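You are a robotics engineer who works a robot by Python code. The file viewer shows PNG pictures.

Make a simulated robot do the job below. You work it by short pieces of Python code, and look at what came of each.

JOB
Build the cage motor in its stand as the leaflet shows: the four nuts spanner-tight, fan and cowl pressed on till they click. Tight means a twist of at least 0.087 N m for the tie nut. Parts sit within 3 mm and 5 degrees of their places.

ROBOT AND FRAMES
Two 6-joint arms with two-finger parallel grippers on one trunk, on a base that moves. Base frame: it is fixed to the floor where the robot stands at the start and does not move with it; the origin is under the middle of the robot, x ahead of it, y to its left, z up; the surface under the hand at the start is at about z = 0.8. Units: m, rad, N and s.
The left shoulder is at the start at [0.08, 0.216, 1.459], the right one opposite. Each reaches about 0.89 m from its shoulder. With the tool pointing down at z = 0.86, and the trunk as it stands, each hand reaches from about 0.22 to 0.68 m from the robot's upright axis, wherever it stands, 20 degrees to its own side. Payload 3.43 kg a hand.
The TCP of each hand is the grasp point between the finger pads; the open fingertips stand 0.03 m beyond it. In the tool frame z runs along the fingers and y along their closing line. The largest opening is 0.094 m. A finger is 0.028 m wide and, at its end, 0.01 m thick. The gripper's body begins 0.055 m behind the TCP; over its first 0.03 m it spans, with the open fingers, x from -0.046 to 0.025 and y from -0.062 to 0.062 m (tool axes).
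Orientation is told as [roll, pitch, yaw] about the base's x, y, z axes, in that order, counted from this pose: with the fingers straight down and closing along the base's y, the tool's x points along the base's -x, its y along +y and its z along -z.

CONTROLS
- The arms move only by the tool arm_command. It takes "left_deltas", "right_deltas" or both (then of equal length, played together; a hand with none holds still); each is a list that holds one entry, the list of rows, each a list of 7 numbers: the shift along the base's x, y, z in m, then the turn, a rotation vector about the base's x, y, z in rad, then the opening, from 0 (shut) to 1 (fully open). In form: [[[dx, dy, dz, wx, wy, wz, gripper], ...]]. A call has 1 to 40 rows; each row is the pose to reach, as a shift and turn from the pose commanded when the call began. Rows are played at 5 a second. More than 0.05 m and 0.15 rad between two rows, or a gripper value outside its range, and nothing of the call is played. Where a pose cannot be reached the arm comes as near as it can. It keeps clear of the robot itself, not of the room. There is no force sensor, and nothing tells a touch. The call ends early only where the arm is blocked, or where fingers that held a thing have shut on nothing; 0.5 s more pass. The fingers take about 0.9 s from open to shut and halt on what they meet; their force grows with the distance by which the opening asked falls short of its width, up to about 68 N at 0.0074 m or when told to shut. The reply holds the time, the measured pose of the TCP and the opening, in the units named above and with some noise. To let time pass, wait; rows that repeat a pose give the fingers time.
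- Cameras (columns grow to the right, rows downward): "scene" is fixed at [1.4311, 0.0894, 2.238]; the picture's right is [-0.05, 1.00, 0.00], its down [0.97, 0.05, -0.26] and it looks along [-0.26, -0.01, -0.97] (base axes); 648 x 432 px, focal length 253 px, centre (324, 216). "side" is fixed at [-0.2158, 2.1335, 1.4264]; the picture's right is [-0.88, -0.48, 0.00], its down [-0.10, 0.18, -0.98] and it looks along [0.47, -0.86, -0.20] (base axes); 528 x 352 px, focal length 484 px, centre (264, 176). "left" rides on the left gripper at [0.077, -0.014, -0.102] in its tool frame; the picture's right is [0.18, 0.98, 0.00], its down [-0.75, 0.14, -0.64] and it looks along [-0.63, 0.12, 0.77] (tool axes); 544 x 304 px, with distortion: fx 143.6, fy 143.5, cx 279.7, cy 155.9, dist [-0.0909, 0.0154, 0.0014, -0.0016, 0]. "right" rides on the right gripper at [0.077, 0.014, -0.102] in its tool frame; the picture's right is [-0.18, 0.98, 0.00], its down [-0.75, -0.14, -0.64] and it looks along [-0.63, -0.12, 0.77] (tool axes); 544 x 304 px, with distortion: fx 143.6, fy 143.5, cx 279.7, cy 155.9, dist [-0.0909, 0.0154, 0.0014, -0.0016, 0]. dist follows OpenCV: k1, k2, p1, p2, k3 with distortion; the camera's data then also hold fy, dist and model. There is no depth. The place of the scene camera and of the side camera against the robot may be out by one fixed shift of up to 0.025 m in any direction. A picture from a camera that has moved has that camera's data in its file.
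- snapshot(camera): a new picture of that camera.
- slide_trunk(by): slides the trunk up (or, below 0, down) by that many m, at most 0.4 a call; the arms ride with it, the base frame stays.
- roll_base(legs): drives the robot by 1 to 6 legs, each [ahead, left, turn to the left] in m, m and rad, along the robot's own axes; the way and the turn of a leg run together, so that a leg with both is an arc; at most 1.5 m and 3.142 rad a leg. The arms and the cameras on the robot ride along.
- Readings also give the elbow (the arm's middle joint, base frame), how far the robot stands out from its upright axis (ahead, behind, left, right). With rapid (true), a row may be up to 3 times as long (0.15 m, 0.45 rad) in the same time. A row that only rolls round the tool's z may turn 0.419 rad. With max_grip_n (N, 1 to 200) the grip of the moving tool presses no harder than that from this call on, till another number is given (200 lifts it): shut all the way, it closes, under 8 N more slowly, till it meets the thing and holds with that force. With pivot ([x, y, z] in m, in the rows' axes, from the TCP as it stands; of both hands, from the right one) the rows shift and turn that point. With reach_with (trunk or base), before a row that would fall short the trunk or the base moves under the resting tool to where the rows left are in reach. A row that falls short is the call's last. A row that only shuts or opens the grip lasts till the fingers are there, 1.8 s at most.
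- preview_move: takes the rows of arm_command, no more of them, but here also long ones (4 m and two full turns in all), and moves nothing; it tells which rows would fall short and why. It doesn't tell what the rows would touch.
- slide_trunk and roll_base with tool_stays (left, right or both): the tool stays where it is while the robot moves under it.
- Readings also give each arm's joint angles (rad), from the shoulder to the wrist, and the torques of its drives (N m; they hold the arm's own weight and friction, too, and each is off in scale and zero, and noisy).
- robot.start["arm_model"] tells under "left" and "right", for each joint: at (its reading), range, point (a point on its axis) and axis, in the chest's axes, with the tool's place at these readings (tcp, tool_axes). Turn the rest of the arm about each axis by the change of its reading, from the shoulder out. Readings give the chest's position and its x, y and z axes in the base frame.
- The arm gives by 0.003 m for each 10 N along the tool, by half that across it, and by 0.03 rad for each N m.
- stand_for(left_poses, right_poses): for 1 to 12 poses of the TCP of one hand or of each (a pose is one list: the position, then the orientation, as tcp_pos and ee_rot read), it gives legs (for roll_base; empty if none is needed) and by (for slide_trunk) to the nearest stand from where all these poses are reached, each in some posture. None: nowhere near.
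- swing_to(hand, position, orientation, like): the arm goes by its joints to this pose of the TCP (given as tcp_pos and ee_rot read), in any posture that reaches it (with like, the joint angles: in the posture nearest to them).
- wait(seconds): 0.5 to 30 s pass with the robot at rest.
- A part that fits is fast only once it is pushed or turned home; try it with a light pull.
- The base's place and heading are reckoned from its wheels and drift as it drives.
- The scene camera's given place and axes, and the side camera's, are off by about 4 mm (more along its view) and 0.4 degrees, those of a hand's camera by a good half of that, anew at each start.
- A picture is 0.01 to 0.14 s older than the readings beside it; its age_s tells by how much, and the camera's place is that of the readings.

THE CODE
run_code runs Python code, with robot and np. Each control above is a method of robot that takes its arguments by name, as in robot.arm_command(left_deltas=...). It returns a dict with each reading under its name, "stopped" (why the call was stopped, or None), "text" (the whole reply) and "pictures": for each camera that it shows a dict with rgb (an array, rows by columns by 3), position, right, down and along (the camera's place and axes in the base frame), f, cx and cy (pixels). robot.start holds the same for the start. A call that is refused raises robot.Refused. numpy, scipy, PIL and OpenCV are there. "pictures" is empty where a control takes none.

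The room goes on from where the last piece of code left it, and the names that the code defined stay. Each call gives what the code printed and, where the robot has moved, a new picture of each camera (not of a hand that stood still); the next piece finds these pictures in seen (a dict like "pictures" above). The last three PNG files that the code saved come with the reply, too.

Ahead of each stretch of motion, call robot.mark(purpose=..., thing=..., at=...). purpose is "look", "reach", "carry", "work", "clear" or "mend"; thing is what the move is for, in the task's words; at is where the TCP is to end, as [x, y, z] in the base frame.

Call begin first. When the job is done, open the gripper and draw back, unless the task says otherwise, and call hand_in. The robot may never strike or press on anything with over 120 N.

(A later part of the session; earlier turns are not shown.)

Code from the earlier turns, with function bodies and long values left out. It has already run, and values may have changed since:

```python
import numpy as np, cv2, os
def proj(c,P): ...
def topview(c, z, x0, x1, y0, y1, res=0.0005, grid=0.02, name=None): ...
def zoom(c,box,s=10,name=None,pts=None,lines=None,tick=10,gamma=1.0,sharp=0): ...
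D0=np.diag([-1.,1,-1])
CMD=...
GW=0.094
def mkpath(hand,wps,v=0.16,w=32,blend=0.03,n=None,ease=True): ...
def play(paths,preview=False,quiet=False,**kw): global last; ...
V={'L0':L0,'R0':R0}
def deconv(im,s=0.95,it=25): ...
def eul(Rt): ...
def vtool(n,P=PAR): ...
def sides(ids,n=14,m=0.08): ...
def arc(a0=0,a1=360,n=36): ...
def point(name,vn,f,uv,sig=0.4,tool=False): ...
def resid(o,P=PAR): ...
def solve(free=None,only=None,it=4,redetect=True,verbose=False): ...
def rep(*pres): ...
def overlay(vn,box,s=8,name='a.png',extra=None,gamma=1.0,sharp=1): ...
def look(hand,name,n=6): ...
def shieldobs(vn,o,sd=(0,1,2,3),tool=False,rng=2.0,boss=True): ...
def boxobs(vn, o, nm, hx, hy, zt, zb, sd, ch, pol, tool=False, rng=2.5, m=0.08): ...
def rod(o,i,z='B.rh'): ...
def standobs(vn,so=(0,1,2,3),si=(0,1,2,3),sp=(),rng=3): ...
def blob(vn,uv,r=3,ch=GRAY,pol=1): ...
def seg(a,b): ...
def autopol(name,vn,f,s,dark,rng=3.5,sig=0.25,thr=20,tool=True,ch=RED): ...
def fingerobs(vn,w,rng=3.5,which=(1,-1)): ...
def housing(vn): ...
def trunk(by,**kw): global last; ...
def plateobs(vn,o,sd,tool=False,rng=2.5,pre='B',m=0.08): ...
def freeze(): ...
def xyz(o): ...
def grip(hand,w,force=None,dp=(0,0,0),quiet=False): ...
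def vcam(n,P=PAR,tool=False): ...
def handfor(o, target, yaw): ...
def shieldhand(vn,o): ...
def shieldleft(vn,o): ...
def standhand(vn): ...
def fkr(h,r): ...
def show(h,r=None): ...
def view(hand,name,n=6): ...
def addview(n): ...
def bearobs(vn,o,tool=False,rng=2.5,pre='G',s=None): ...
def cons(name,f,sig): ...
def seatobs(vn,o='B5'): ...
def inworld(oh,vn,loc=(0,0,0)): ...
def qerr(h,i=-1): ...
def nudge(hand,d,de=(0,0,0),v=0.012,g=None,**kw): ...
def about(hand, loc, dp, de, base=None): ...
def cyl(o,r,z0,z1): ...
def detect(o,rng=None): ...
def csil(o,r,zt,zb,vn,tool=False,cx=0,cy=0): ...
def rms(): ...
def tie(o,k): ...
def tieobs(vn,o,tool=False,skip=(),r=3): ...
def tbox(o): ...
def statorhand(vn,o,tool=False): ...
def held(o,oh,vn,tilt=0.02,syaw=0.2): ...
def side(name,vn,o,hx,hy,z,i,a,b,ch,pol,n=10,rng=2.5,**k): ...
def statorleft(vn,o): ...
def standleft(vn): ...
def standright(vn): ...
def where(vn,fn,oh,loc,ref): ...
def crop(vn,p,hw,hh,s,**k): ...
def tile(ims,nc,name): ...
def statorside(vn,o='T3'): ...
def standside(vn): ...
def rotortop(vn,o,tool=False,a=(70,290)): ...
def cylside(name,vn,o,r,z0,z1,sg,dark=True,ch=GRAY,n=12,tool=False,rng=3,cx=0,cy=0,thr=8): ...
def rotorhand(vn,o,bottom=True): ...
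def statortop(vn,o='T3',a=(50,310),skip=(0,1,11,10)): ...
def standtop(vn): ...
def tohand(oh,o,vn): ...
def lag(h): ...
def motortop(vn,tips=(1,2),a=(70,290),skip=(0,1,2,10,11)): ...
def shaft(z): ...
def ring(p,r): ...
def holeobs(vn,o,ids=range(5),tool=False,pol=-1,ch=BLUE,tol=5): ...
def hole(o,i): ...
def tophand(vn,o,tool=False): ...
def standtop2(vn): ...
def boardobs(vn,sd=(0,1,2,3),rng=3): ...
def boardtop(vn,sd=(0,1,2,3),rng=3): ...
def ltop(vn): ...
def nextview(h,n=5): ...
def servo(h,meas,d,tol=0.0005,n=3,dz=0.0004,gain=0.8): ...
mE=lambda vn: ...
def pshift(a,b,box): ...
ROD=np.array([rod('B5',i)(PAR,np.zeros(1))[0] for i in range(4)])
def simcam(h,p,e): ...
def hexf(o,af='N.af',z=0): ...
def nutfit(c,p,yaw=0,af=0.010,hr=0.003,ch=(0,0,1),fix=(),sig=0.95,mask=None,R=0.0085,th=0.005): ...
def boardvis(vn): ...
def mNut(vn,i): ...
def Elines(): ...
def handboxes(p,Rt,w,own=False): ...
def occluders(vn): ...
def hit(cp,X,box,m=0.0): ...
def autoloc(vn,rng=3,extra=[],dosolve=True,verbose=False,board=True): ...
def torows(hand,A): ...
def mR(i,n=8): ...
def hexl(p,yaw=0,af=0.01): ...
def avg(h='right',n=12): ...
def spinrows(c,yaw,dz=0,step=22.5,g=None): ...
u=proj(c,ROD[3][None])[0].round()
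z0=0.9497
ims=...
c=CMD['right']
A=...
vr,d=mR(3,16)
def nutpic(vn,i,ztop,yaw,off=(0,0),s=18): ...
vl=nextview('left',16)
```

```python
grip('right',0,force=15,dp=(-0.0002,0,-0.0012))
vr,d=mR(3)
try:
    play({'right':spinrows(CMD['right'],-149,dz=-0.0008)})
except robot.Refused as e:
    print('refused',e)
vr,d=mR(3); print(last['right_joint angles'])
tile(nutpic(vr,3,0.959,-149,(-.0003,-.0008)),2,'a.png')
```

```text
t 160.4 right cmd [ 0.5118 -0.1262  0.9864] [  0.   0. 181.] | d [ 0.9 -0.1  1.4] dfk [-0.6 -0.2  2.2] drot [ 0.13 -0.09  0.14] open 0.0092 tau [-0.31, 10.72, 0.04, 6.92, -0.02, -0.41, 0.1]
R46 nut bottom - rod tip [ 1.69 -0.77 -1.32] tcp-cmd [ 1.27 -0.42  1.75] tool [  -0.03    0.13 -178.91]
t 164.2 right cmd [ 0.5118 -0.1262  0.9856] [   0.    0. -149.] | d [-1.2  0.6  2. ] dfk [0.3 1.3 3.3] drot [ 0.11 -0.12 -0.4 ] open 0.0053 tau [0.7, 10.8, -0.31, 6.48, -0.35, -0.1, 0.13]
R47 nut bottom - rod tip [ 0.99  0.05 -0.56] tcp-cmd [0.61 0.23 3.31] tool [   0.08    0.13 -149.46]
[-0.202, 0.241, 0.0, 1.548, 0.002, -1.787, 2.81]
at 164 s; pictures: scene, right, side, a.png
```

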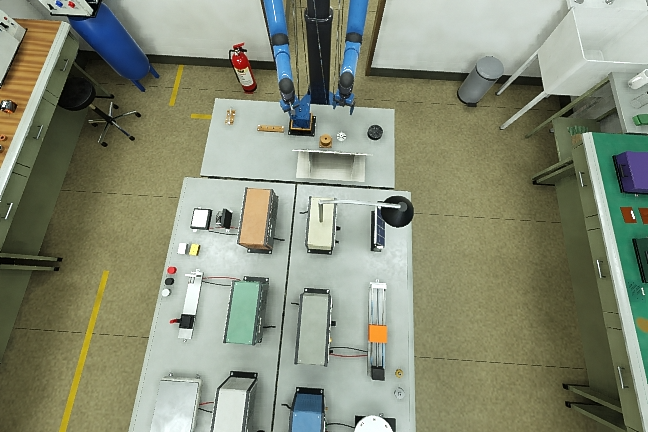

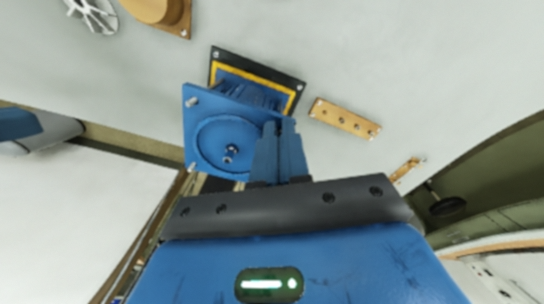

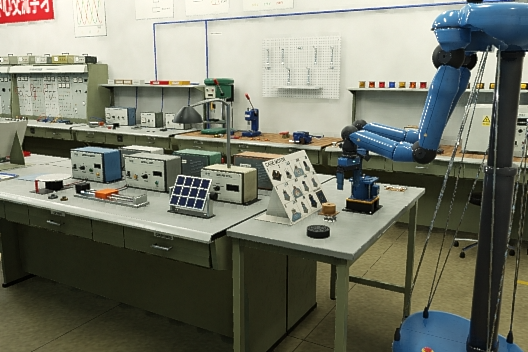

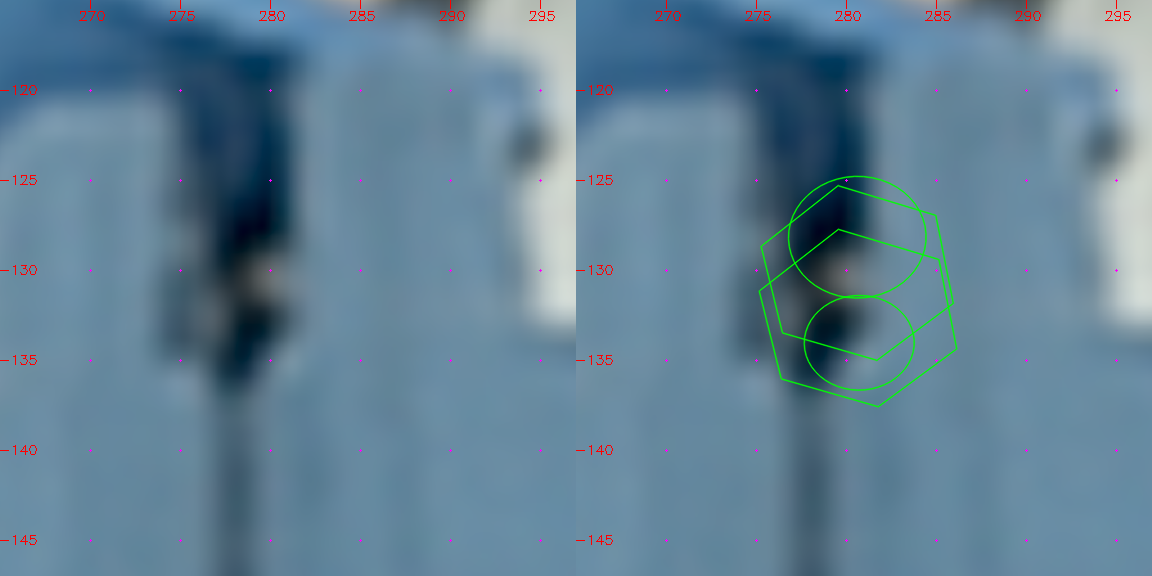

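```python
RODT=ROD+[-0.00035,-0.0008,0]; RODC=ROD+[-0.00035,-0.0004,0]
MID={3:-46.3,0:43.7,1:-46.3,2:43.7}; OFF={3:0.009,0:0.009,1:-0.009,2:-0.009}
def hp(i,yaw,z,g,off=None):
    a=np.radians(yaw); o=OFF[i] if off is None else off
    return np.r_[RODC[i][0]+o*np.cos(a),RODC[i][1]+o*np.sin(a),z,0,0,yaw,g/GW]
def prof(d,step):
    n=max(1,int(np.ceil(abs(d)/step-1e-6))+1); w=np.ones(n)
    if n>2: w[0]=w[-1]=0.5
    return np.cumsum(w)/w.sum()
def mT(i,n=8):
    vn=nextview('right',n); autoloc(vn); p,Rt=vtool(vn); loc=(Rt@D0).T@(RODT[i]-[0,0,.006]-p)
    print(vn,'rod in hand',(loc[:2]*1000).round(2),'tcp z',round(p[2]*1000,2),'tcp-cmd',((p-CMD['right']['p'])*1000).round(2),'tool',eul(Rt).round(2)); return vn,loc
robot.mark(purpose='work',thing='nut',at=[float(x) for x in hp(3,43.7,0.982,0)[:3]])
grip('right',0.017,dp=(0,0,0.003))
y0=CMD['right']['e'][2]; y1=MID[3]+90
A=np.array([hp(3,y0+(y1-y0)*t,0.9886,0.017,off=0.009*t) for t in prof(y1-y0,20)])
try: play({'right':A})
except robot.Refused as e:
    print('refused',e)
    A=np.array([hp(3,y0+(y1-y0)*t,0.9886,0.017,off=0.009*t) for t in prof(y1-y0,8.4)]); play({'right':A})
vr,loc=mT(3,20)
vl=nextview('left',16); autoloc(vl)
tile(nutpic(vr,3,0.958,44,(-.00035,-.0008))+nutpic(vl,3,0.958,44,(-.00035,-.0008)),2,'a.png')
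```

```text
t 165.5 right cmd [ 0.5118 -0.1262  0.9886] [   0.    0. -149.] | d [ 0.1 -0.9  0.6] dfk [-2.  -0.5  2. ] drot [ 0.13 -0.09  0.11] open 0.0173 tau [-0.29, 12.34, -0.27, 6.98, 0.03, -0.06, 0.04]
refused row 8 steps farther than a row can; nothing moved
t 170.8 right cmd [ 0.518  -0.12    0.9886] [ 0.   0.  43.7] | d [1.3 1.  0.6] dfk [0.1 1.1 2.1] drot [-0.03  0.11 -0.1 ] open 0.0173 tau [-0.19, 12.81, -0.2, 6.92, 0.03, -0.09, 0.01]
R48 rod in hand [-10.63   0.4 ] tcp z 989.51 tcp-cmd [1.57 0.42 0.91] tool [ 0.1   0.13 43.53]
at 171 s; pictures: scene, right, side, a.png
```

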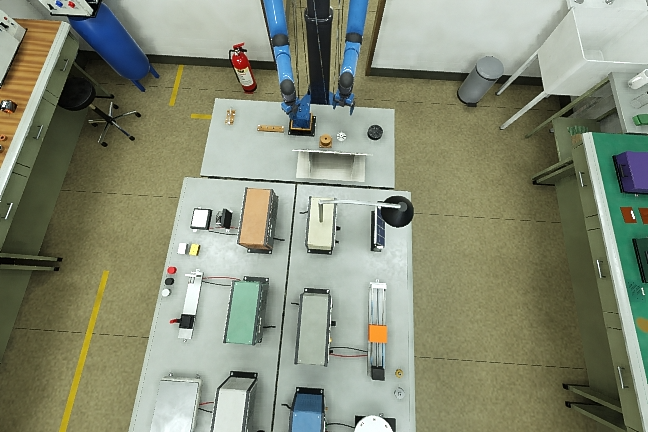

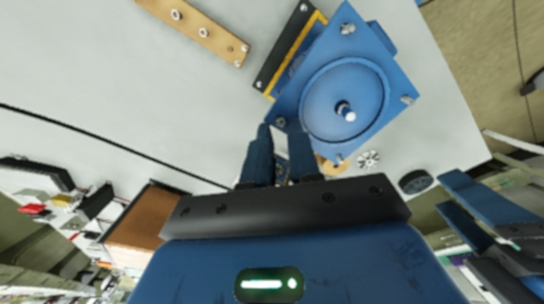

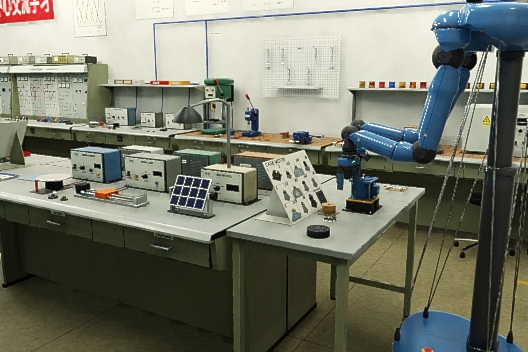

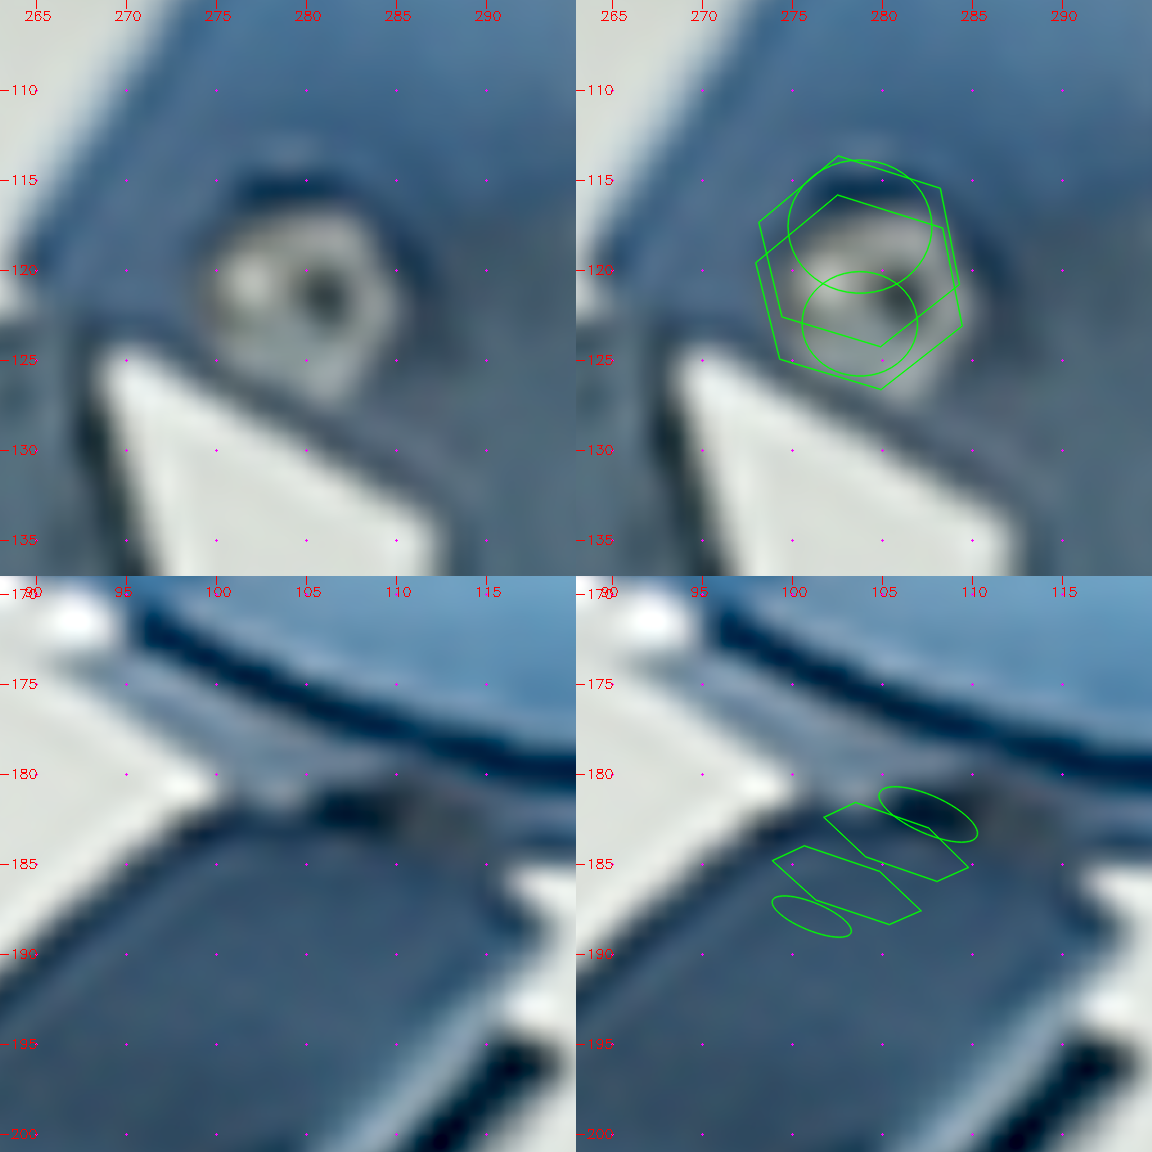

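```python
ZL=0.9808; ZH=0.9878
y1=MID[3]+90
play({'right':np.array([hp(3,y1,0.9875,0.014,0.0085),hp(3,y1,0.984,0.014,0.0085),hp(3,y1,ZL,0.014,0.0085)])})
OFF={3:0.0085,0:0.0085,1:-0.0085,2:-0.0085}
vr,loc=mT(3)
grip('right',0,force=5)
vr,loc=mT(3)
tile(nutpic(vr,3,0.958,44,(-.00035,-.0008)),2,'a.png')
```

```text
t 171.7 right cmd [ 0.5176 -0.1204  0.9808] [ 0.   0.  43.7] | d [ 0.6 -0.   0.4] dfk [-0.7  0.7  2.1] drot [-0.04  0.17  0.02] open 0.0141 tau [0.0, 12.05, -0.19, 7.41, 0.04, -0.18, 0.04]
R49 rod in hand [-9.28  0.54] tcp z 981.72 tcp-cmd [ 1.06 -0.23  0.92] tool [ 0.12  0.22 43.62]
t 172.5 right cmd [ 0.5176 -0.1204  0.9808] [ 0.   0.  43.7] | d [ 1.4  0.6 -0.6] dfk [-0.8  1.6  1.4] drot [ 0.06  0.24 -0.02] open 0.0108 tau [-0.09, 12.58, -0.1, 7.05, -0.04, -0.15, 0.06]
R50 rod in hand [-9.91 -0.06] tcp z 981.51 tcp-cmd [1.1  0.61 0.71] tool [ 0.17  0.17 43.64]
at 173 s; pictures: scene, right, side, a.png
```

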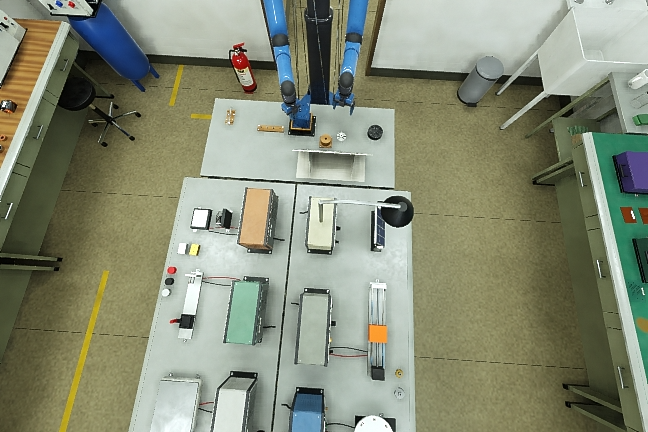

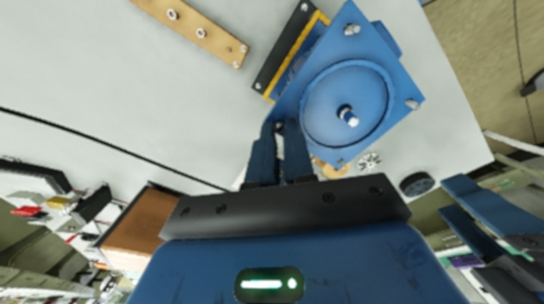

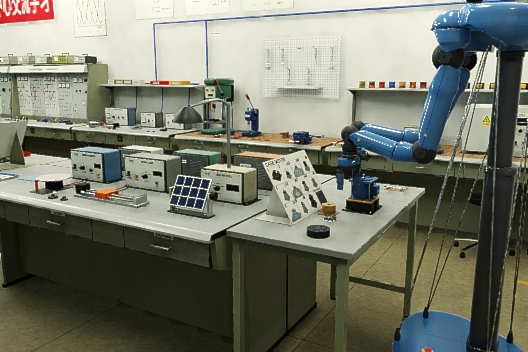

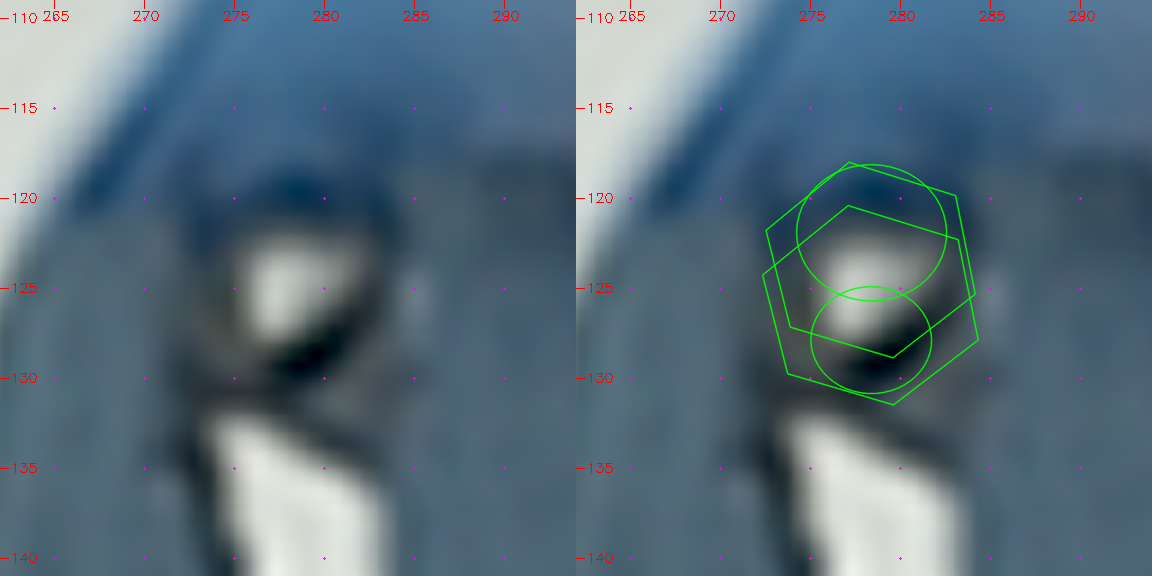

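```python
def stroke(i,off,y1=None,step=11.5,dz=-0.0004):
    c=CMD['right']; y0=c['e'][2]; y1=MID[i]-90 if y1 is None else y1
    A=np.array([hp(i,y0+(y1-y0)*t,c['p'][2]+dz*t,0,OFF[i]+(off-OFF[i])*min(1,2*t)) for t in prof(y1-y0,step)])
    return play({'right':A})
stroke(3,0.0095)
vr,loc=mT(3)
tile(nutpic(vr,3,0.958,44,(-.00035,-.0008)),2,'a.png')
```

```text
t 176.9 right cmd [ 0.5046 -0.1328  0.9804] [   0.     0.  -136.3] | d [ 0.   0.4 -0.7] dfk [-0.8  1.   0.5] drot [-0.16  0.01 -0.33] open 0.0096 tau [-1.4, 11.25, -0.4, 7.37, 0.54, 0.03, 0.03]
R51 rod in hand [-8.31 -0.03] tcp z 981.75 tcp-cmd [0.78 0.55 1.35] tool [   0.24   -0.08 -136.76]
at 177 s; pictures: scene, right, side, a.png
```

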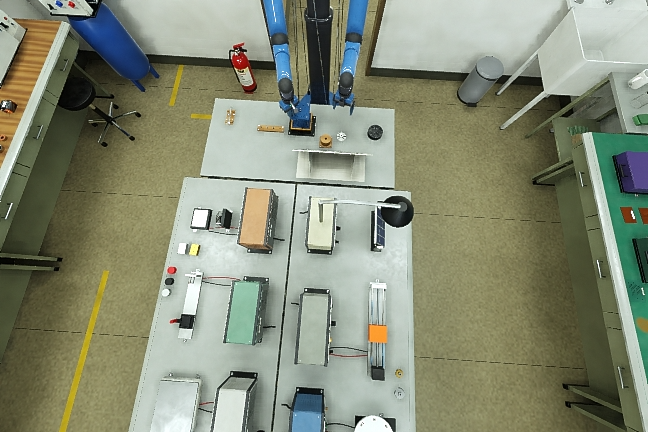

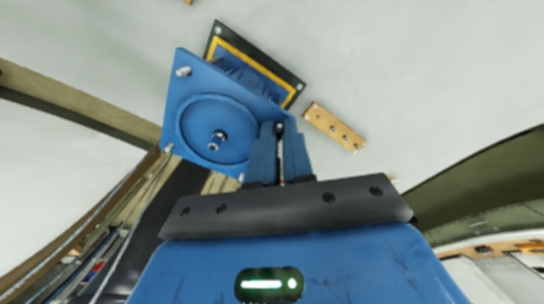

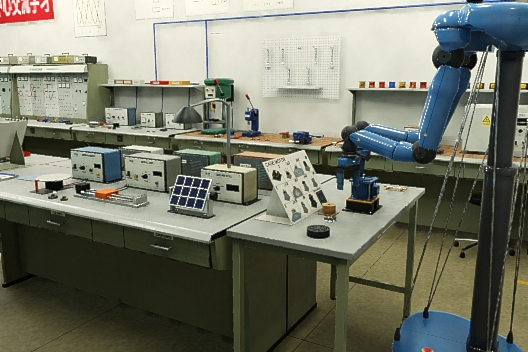

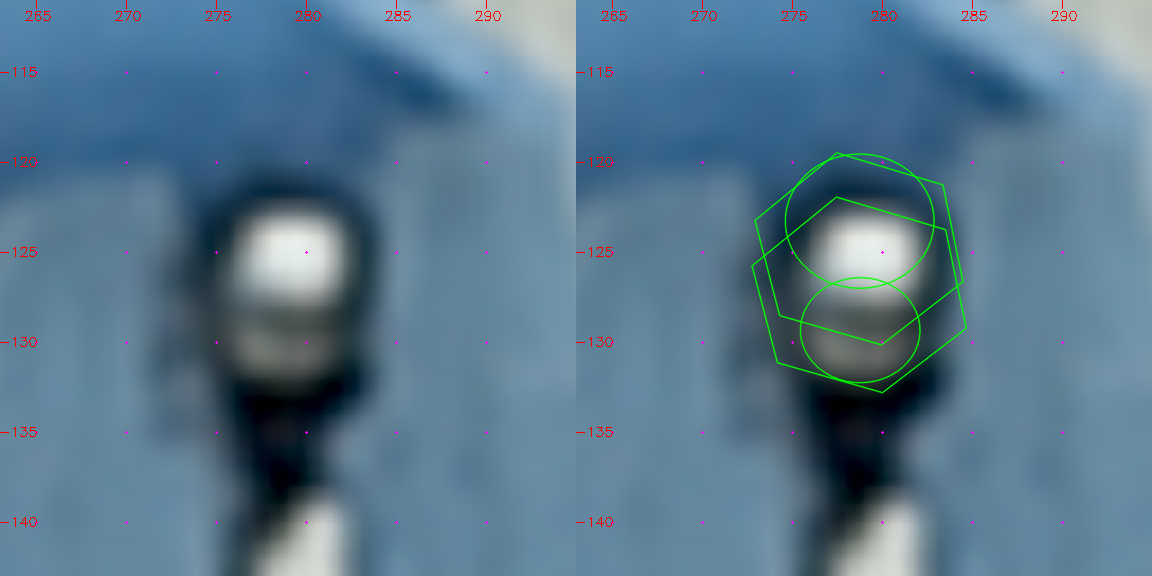

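```python
OFF={3:0.009,0:0.009,1:-0.009,2:-0.009}
def backrows(i,y1,g=0.0155,step=11.5,zl=None):
    c=CMD['right']; y0=c['e'][2]; zl=ZL if zl is None else zl; z0=c['p'][2]
    A=[np.r_[c['p'],c['e'],0.0145/GW],hp(i,y0,z0+0.003,g),hp(i,y0+2,ZH,g)]
    A+=[hp(i,y0+2+(y1-y0-3)*t,ZH,g) for t in prof(y1-y0-3,step)]
    A+=[hp(i,y1,(ZH+zl)/2,g),hp(i,y1,zl,g)]
    A=np.array(A); A[:,6]=0.015/GW
    return A
y0=CMD['right']['e'][2]
A=backrows(3,y0+180); k=int(np.argmin(np.abs(A[:,5]+65)))+1
play({'right':A[:k]})
vr,loc=mT(3,16); vl=nextview('left',24); autoloc(vl); print(vl)
tile(nutpic(vr,3,0.958,44,(-.00035,-.0008))+nutpic(vl,3,0.958,44,(-.00035,-.0008)),2,'a.png')
play({'right':A[k:]})
grip('right',0)
stroke(3,0.009,MID[3]-96)
vr,loc=mT(3)
```

```text
t 180.3 right cmd [ 0.5156 -0.1342  0.9878] [  0.    0.  -62.4] | d [ 1.3  1.  -0.4] dfk [1.1 0.6 0.4] drot [-0.12 -0.03  0.2 ] open 0.0137 tau [-0.69, 12.44, -0.26, 6.82, 0.1, -0.1, 0.05]
R52 rod in hand [-10.16  -2.11] tcp z 988.19 tcp-cmd [ 2.38 -0.37  0.39] tool [ -0.    -0.14 -62.33]
L49
t 183.2 right cmd [ 0.518  -0.12    0.9808] [ 0.   0.  43.7] | d [-0.2  0.6  1.2] dfk [-0.7  0.   1. ] drot [ 0.01 -0.06 -0.04] open 0.0137 tau [-0.04, 12.05, -0.26, 6.85, 0.0, -0.15, 0.12]
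t 184.1 right cmd [ 0.518  -0.12    0.9808] [ 0.   0.  43.7] | d [-0.1  0.6  1.1] dfk [-1.   0.5  0.3] drot [0.11 0.15 0.06] open 0.0093 tau [1.16, 13.23, -0.2, 8.02, -0.47, -0.06, 0.05]
t 188.0 right cmd [ 0.5043 -0.1317  0.9804] [   0.     0.  -142.3] | d [-2.3  0.4  0.9] dfk [-2.1 -0.1  1.2] drot [-0.2   0.21 -0.06] open 0.0093 tau [-0.23, 14.2, -0.2, 8.29, 0.1, 0.51, 0.05]
R53 rod in hand [-10.24   0.37] tcp z 980.54 tcp-cmd [-1.17 -0.78  0.14] tool [   0.11   -0.18 -142.31]
at 188 s; pictures: scene, right, side, a.png
```

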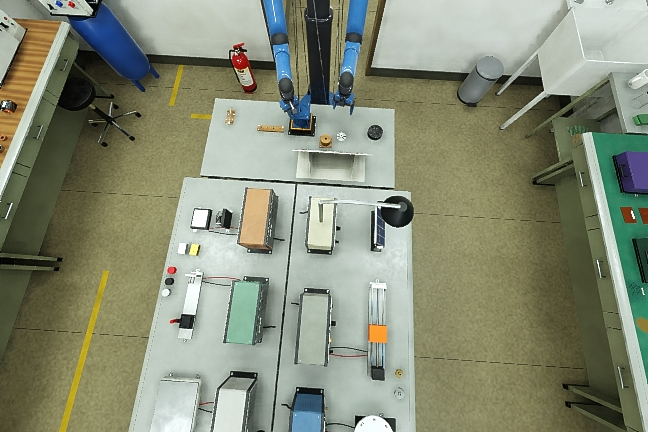

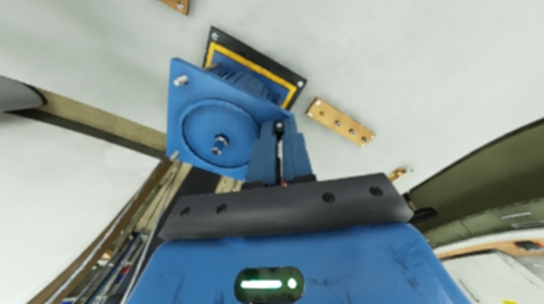

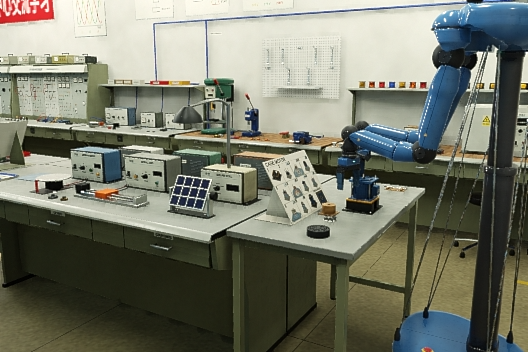

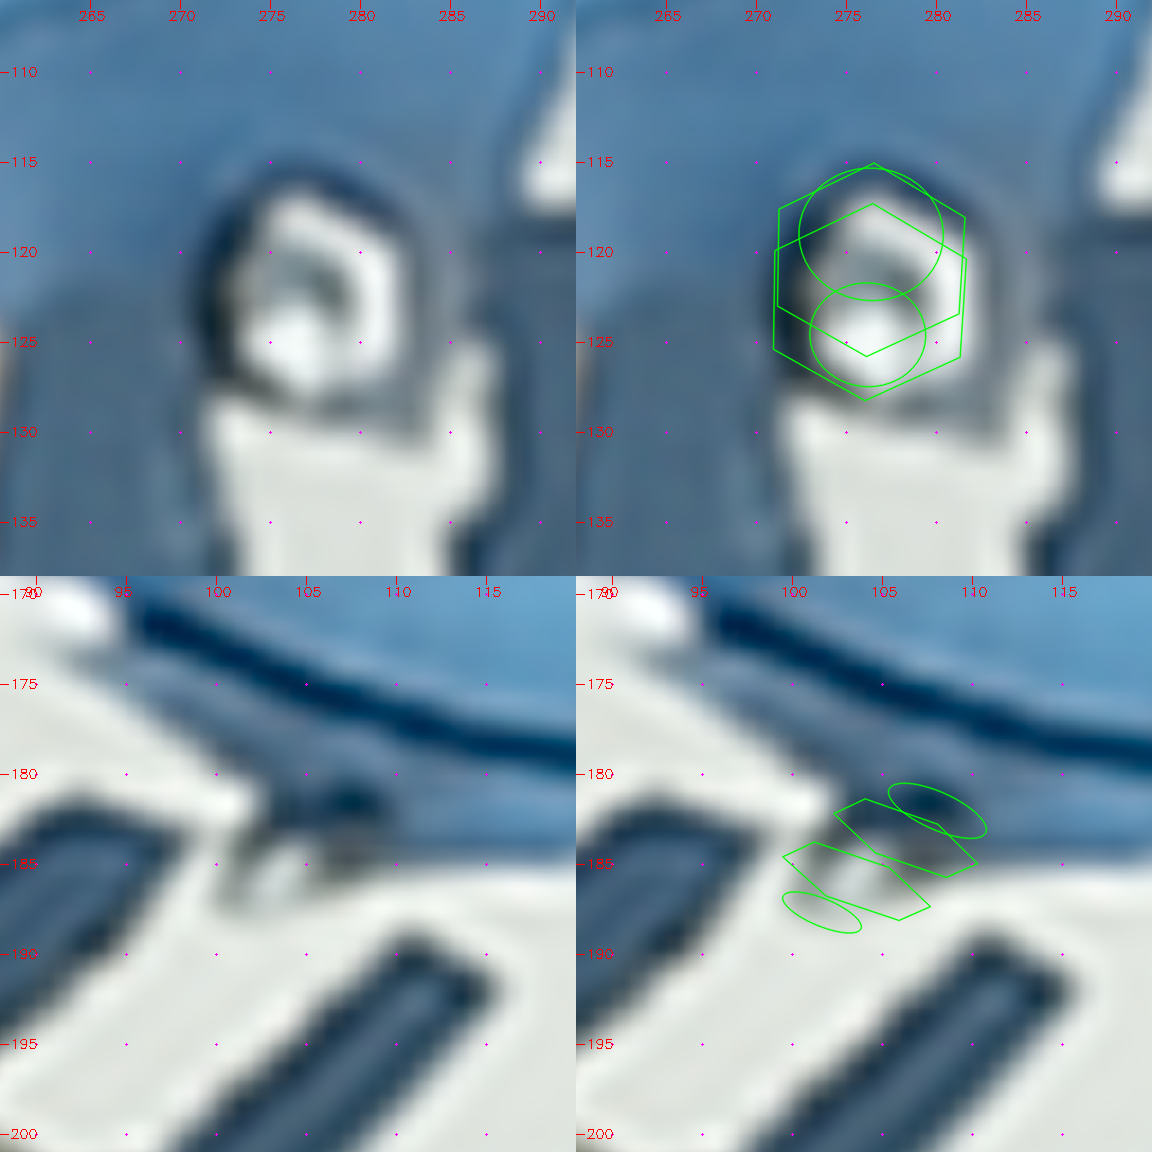

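```python
ZL=0.9812
y0=CMD['right']['e'][2]
A=backrows(3,y0+180); k=int(np.argmin(np.abs(A[:,5]+62)))+1
play({'right':A[:k]})
vr,loc=mT(3,16); vl=nextview('left',24); autoloc(vl); print(vl)
tile(nutpic(vr,3,0.9555,y0,(-.00035,-.0008))+nutpic(vl,3,0.9555,y0,(-.00035,-.0008)),2,'a.png')
play({'right':A[k:]})
grip('right',0,force=4)
vr,loc=mT(3)
stroke(3,0.009,CMD['right']['e'][2]-45,dz=-0.0002)
vr,loc=mT(3)
```

```text
t 191.1 right cmd [ 0.5163 -0.1338  0.9878] [  0.    0.  -57.3] | d [0.7 1.6 0. ] dfk [0.9 2.1 0.2] drot [ 0.15 -0.21  0.29] open 0.0149 tau [0.35, 12.58, -0.21, 6.96, 0.06, -0.09, 0.07]
R54 rod in hand [-9.2  -1.25] tcp z 987.73 tcp-cmd [ 1.06  0.06 -0.07] tool [  0.24  -0.02 -57.17]
L50
t 193.7 right cmd [ 0.5186 -0.1207  0.9812] [ 0.   0.  37.7] | d [ 1.6 -1.2  0.1] dfk [ 1.1  0.5 -0.6] drot [0.05 0.3  0.02] open 0.0149 tau [-0.23, 12.02, -0.18, 7.18, 0.03, -0.17, 0.11]
t 195.2 right cmd [ 0.5186 -0.1207  0.9812] [ 0.   0.  37.7] | d [-0.5  1.8  0.4] dfk [-0.5  0.4 -0.4] drot [ 0.32  0.22 -0.16] open 0.0096 tau [1.54, 12.73, -0.03, 7.5, -0.43, 0.15, 0.02]
R55 rod in hand [-10.13  -0.89] tcp z 980.6 tcp-cmd [ 0.48  0.85 -0.6 ] tool [ 0.35  0.02 37.51]
t 196.6 right cmd [ 0.5204 -0.1274  0.981 ] [ 0.   0.  -7.3] | d [-0.6  0.7  0.4] dfk [-0.3  0.  -0.4] drot [ 0.19  0.3  -0.15] open 0.0097 tau [0.25, 13.19, -0.11, 6.97, -0.54, 0.19, 0.09]
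R56 rod in hand [-9.92  0.56] tcp z 981.36 tcp-cmd [ 1.01 -1.28  0.36] tool [ 0.31  0.44 -7.58]
at 197 s; pictures: scene, right, side, a.png
```

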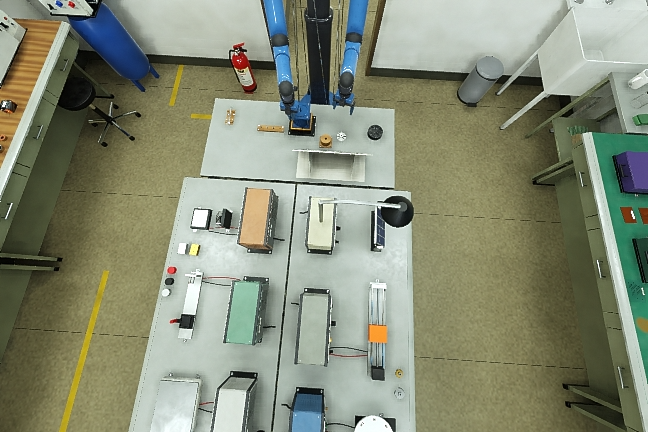

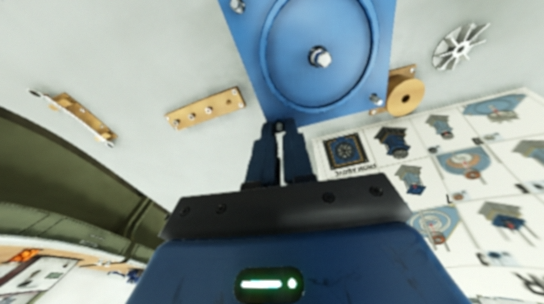

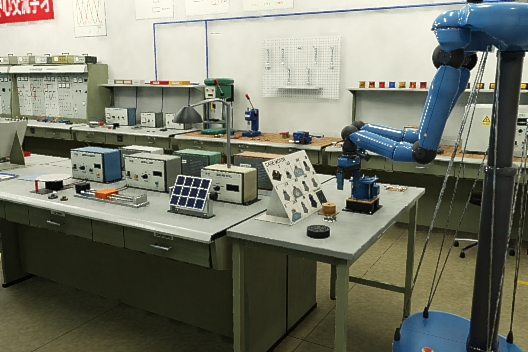

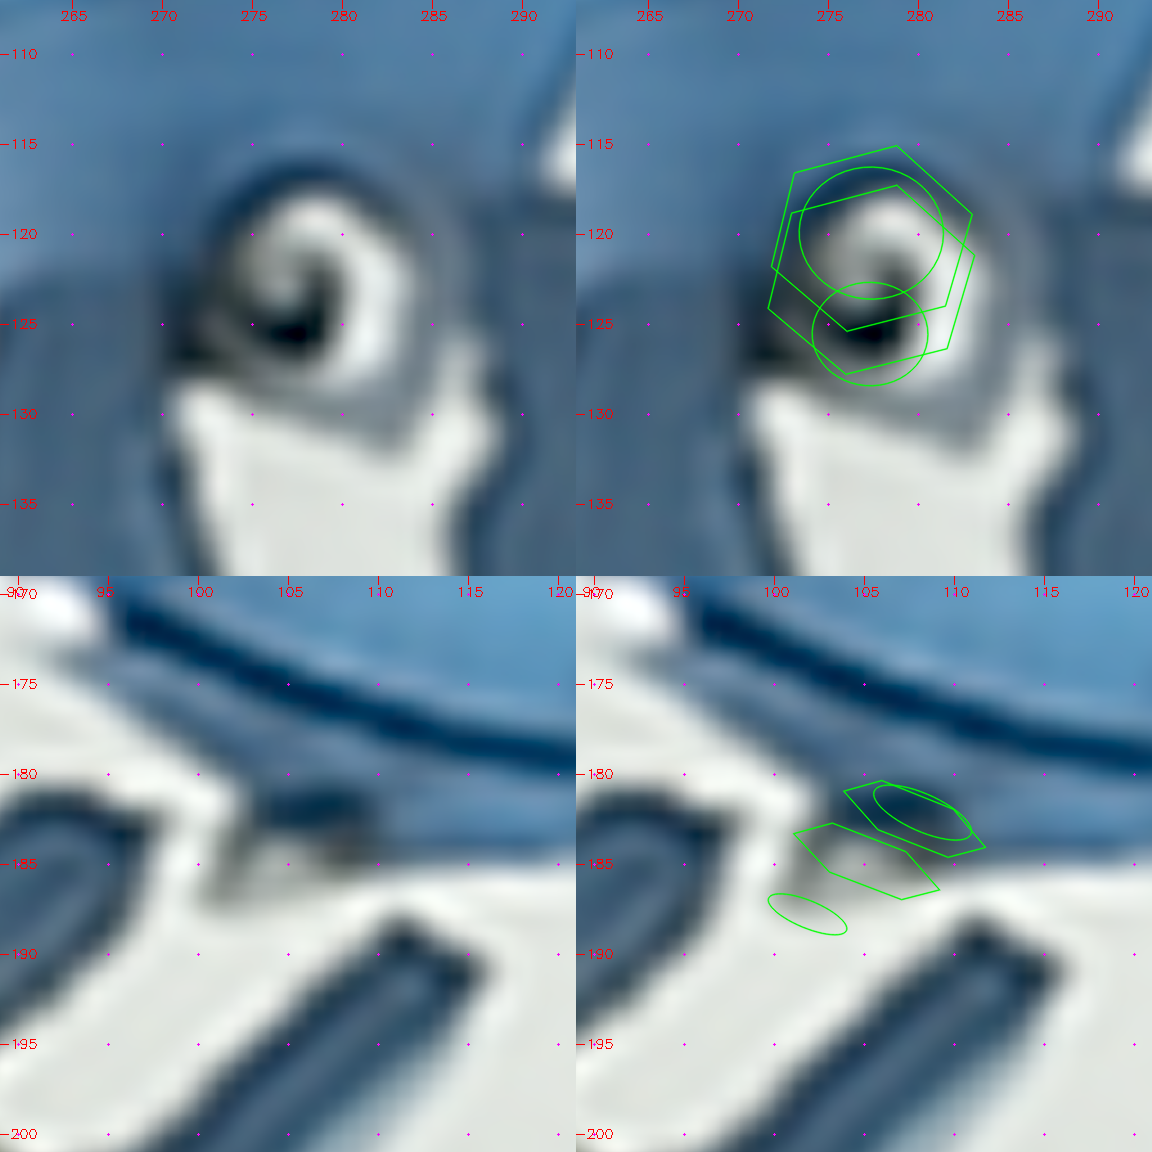

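```python
for dy in (75,60):
    c=CMD['right']; y0=c['e'][2]
    play({'right':np.array([hp(3,y0-dy*t,c['p'][2]-0.0002*t,0,0.009) for t in prof(dy,11.5)])})
    vr,loc=mT(3)
    if last['right_opening']>0.0099: break
```

```text
t 198.5 right cmd [ 0.5127 -0.1351  0.9808] [  0.    0.  -82.3] | d [-1.2  0.  -0.3] dfk [1.  0.2 0.6] drot [-0.19  0.13 -0.01] open 0.0097 tau [0.5, 13.3, -0.3, 8.17, 0.11, 0.38, 0.08]
R57 rod in hand [-9.53  0.62] tcp z 981.94 tcp-cmd [-0.45 -0.92  1.14] tool [ -0.24  -0.16 -82.31]
t 200.4 right cmd [ 0.5043 -0.1317  0.9806] [   0.     0.  -142.3] | d [-2.3  0.6 -0.1] dfk [-1.5 -0.4  1.6] drot [-0.14  0.66 -0.25] open 0.0097 tau [0.46, 16.07, -0.23, 8.86, -0.3, 1.35, 0.11]
R58 rod in hand [-10.16   0.45] tcp z 980.95 tcp-cmd [-0.97 -0.66  0.35] tool [  -0.25   -0.52 -142.54]
at 200 s; pictures: scene, right, side
```

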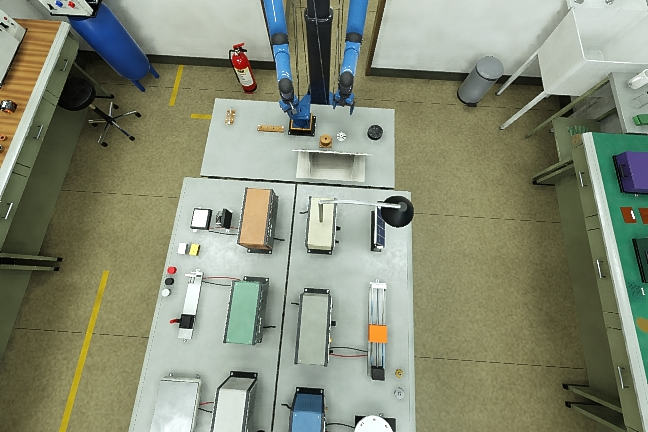

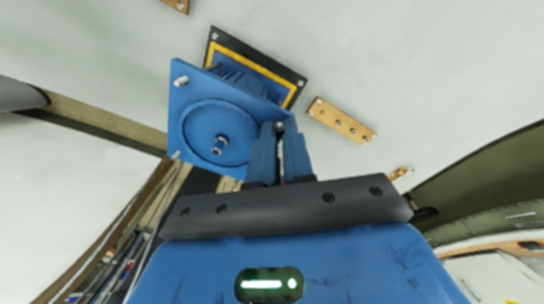

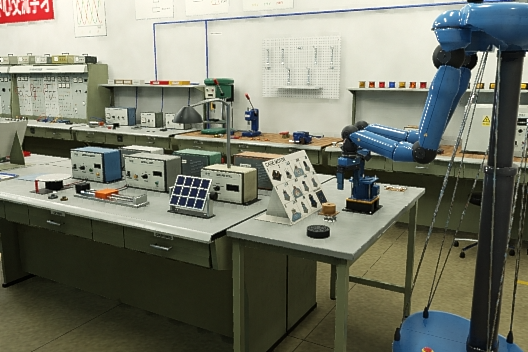

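```python
def backrows(i,y1,zh=None,step=11.5,zl=None,g=0.015):
    c=CMD['right']; y0=c['e'][2]; zl=ZL if zl is None else zl; zh=ZH if zh is None else zh; z0=c['p'][2]; o=np.sign(OFF[i])*0.0083
    A=[np.r_[c['p'],c['e'],g/GW],hp(i,y0,(z0+zh)/2,g,o),hp(i,y0+2,zh,g,o)]
    A+=[hp(i,y0+2+(y1-y0-3)*t,zh,g,o) for t in prof(y1-y0-3,step)]
    A+=[hp(i,y1,(zh+zl)/2,g,o),hp(i,y1,zl,g,o)]
    return np.array(A)
def curoff(i):
    c=CMD['right']; a=np.radians(c['e'][2]); return (c['p'][:2]-RODC[i][:2])@[np.cos(a),np.sin(a)]
TURNED={3:0,0:0,1:0,2:0}
def turn(i,dy,off,quiet=False):
    c=CMD['right']; y0=c['e'][2]; o0=curoff(i)
    play({'right':np.array([hp(i,y0-dy*t,c['p'][2]-0.001*dy/360*t,0,o0+(off-o0)*min(1,dy*t/60)) for t in prof(dy,11)])},quiet=quiet); TURNED[i]+=dy
    return last['right_opening']
def cycle(i,parts=(90,90),zh=None,back=180):
    play({'right':backrows(i,CMD['right']['e'][2]+back,zh)},quiet=True)
    grip('right',0,force=4); w0=last['right_opening']
    vr,loc=mT(i); off=-loc[0]
    if not(0.0088<w0<0.0118 and 0.006<abs(off)<0.0115): print('check grip'); return None
    for dy in parts:
        w=turn(i,dy,off)
        if w>0.0099 or w<0.0088: print('SEATED?',w); return True
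    return False
print(cycle(3))
```

```text
t 206.5 right cmd [ 0.518  -0.1212  0.9812] [ 0.   0.  37.7] | d [ 0.7  1.4 -0.4] dfk [-0.   2.4  1.6] drot [0.13 0.01 0.04] open 0.0091 tau [1.27, 12.86, -0.23, 6.91, -0.56, -0.2, 0.05]
R59 rod in hand [-9.85 -0.9 ] tcp z 980.88 tcp-cmd [ 0.7   1.21 -0.32] tool [ 0.08 -0.01 37.62]
t 208.9 right cmd [ 0.5175 -0.134   0.9809] [  0.    0.  -52.3] | d [-2.3  1.4 -0. ] dfk [0.4 0.6 1.8] drot [ 0.1   0.26 -0.37] open 0.0091 tau [1.46, 14.46, -0.15, 7.53, -0.4, 0.65, 0.11]
t 211.4 right cmd [ 0.5037 -0.1323  0.9807] [   0.     0.  -142.3] | d [-0.5  0.4  0. ] dfk [0.  0.9 1.4] drot [ 0.07  0.37 -0.33] open 0.0091 tau [1.78, 14.52, -0.15, 8.01, -0.63, 1.07, 0.07]
False
at 211 s; pictures: scene, side
```

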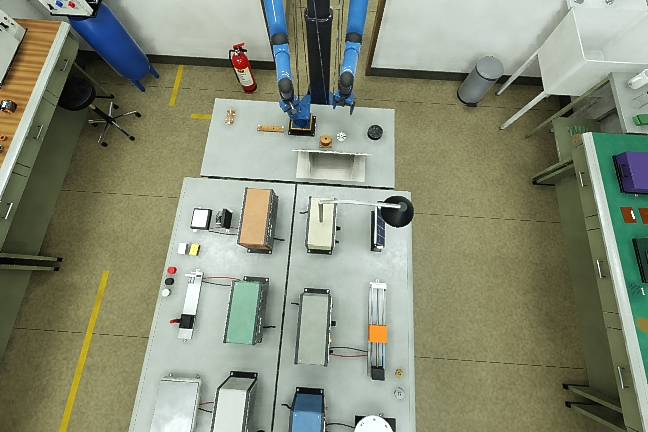

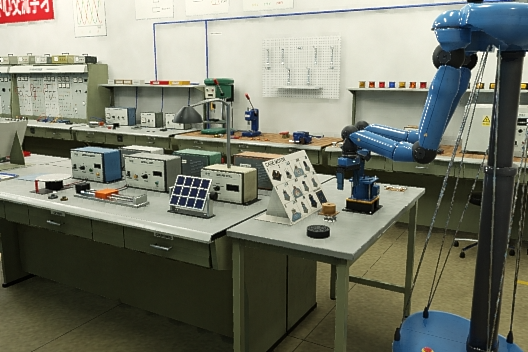

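```python
RODC=RODC+[-0.0007,0.0005,0]
print(cycle(3))
```

```text
t 218.1 right cmd [ 0.5173 -0.1207  0.9812] [ 0.   0.  37.7] | d [-0.   1.   1.7] dfk [0.3 1.2 1.2] drot [-0.19  0.18  0.08] open 0.0096 tau [-1.43, 12.34, -0.24, 6.87, 0.62, -0.14, 0.06]
R60 rod in hand [-8.86 -0.87] tcp z 980.86 tcp-cmd [ 0.7   0.25 -0.34] tool [-0.1   0.33 37.66]
t 220.5 right cmd [ 0.5162 -0.1327  0.9809] [  0.    0.  -52.3] | d [-1.5 -0.1  0. ] dfk [-0.5 -0.2  0.7] drot [-0.23  0.32 -0.33] open 0.0097 tau [-0.09, 15.15, -0.21, 8.13, 0.29, 0.63, 0.13]
t 222.8 right cmd [ 0.5037 -0.1311  0.9807] [   0.     0.  -142.3] | d [0.9 0.  0.1] dfk [-0.2 -0.1  0.7] drot [-0.19  0.34 -0.11] open 0.0097 tau [-1.35, 13.62, -0.3, 7.46, 0.37, 0.67, 0.09]
False
at 223 s; pictures: scene, side
```

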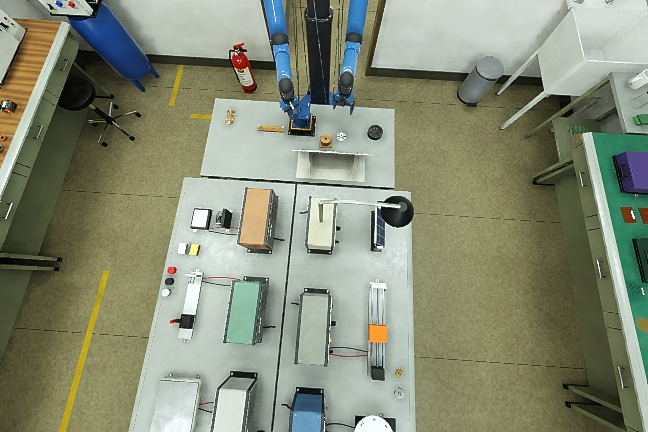

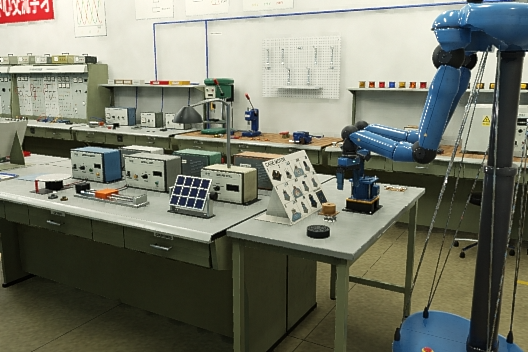

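```python
RODC=RODC+[-0.0002,-0.00025,0]
y0=CMD['right']['e'][2]
A=backrows(3,y0+180); k=int(np.argmin(np.abs(A[:,5]+58)))+1
play({'right':A[:k]})
vr,loc=mT(3,20); vl=nextview('left',30); autoloc(vl); print(vl)
ims=[]
for vn in ['L45','L49','L50',vl]:
    c=dict(vcam('L50')); c['rgb']=deconv(V[vn]['rgb'],it=20); ims.append(zoom(c,(96,176,116,196),15,gamma=0.8,tick=5))
for vn in ['R48','R52','R54',vr]:
    c=vcam(vn); c['rgb']=deconv(c['rgb'],it=20); p=RODT[3]; ims.append(topview(c,0.9547,p[0]-.012,p[0]+.012,p[1]-.012,p[1]+.012,res=0.00008,grid=0.005)[:300,:300])
tile(ims,4,'a.png')
```

```text
t 226.0 right cmd [ 0.515  -0.133   0.9878] [  0.    0.  -57.3] | d [0.9 0.4 1.5] dfk [-0.   2.   1.8] drot [0.07 0.19 0.23] open 0.0162 tau [-0.32, 12.72, -0.17, 6.85, 0.01, -0.12, 0.02]
R61 rod in hand [-8.39 -0.98] tcp z 989.96 tcp-cmd [ 1.87 -0.22  2.16] tool [ -0.09   0.13 -57.24]
L51
at 226 s; pictures: scene, right, side, a.png
```

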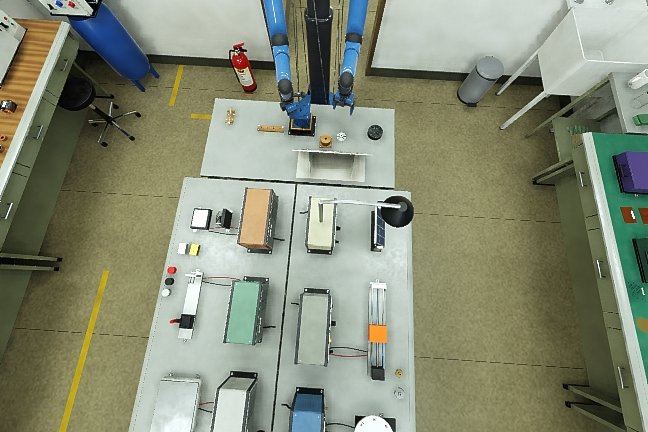

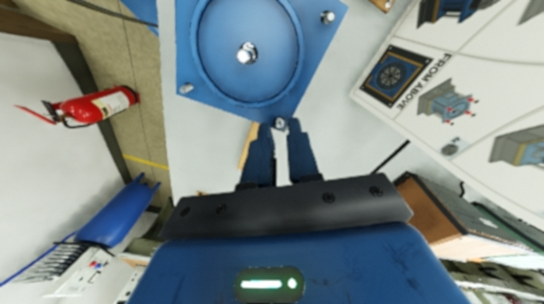

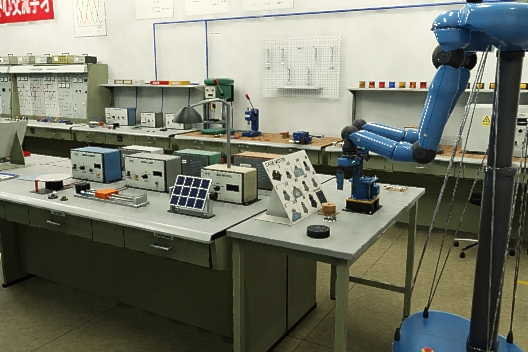

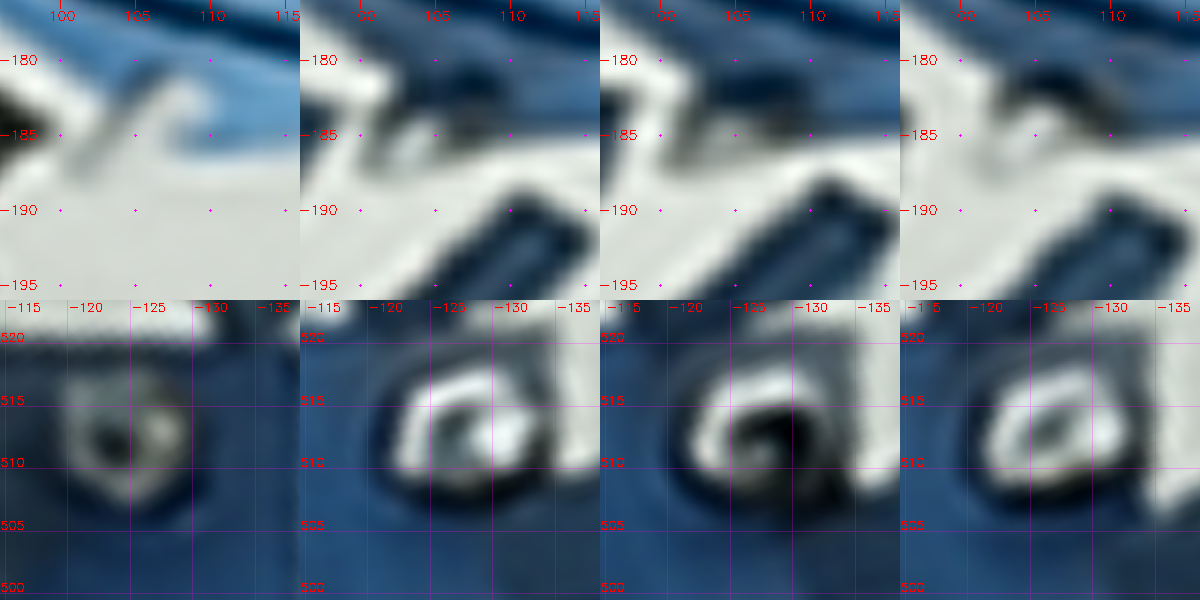

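```python
def cycle(i,parts=(90,90),zh=None,back=180,A=None):
    play({'right':backrows(i,CMD['right']['e'][2]+back,zh) if A is None else A},quiet=True)
    grip('right',0,force=4); w0=last['right_opening']
    vr,loc=mT(i); off=-loc[0]
    if not(0.0088<w0<0.0118 and 0.006<abs(off)<0.0115): print('check grip'); return None
    for dy in parts:
        w=turn(i,dy,off)
        if w>0.0099 or w<0.0088: print('SEATED?',w); return True
    return False
print(cycle(3,A=A[k:]))
```

```text
t 229.6 right cmd [ 0.5171 -0.1209  0.9812] [ 0.   0.  37.7] | d [ 0.9  0.6 -0.1] dfk [-0.3  1.9  0.3] drot [0.04 0.24 0.14] open 0.0091 tau [1.74, 12.96, -0.22, 8.28, -0.52, -0.32, -0.01]
R62 rod in hand [-9.36 -1.35] tcp z 979.44 tcp-cmd [ 1.01  1.12 -1.76] tool [ 0.08  0.28 37.78]
t 232.0 right cmd [ 0.5163 -0.1334  0.9809] [  0.    0.  -52.3] | d [-0.7  1.6 -1.7] dfk [-0.8  1.8  0.6] drot [ 0.09  0.08 -0.33] open 0.0096 tau [1.3, 12.81, -0.09, 8.28, -0.33, -0.23, 0.06]
t 234.3 right cmd [ 0.5032 -0.1317  0.9807] [   0.     0.  -142.3] | d [-0.4  1.   0.3] dfk [-0.2  1.2  0.6] drot [-0.06  0.23 -0.19] open 0.0096 tau [-0.03, 14.23, -0.25, 9.54, -0.2, 0.22, 0.06]
False
at 234 s; pictures: scene, right, side
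```

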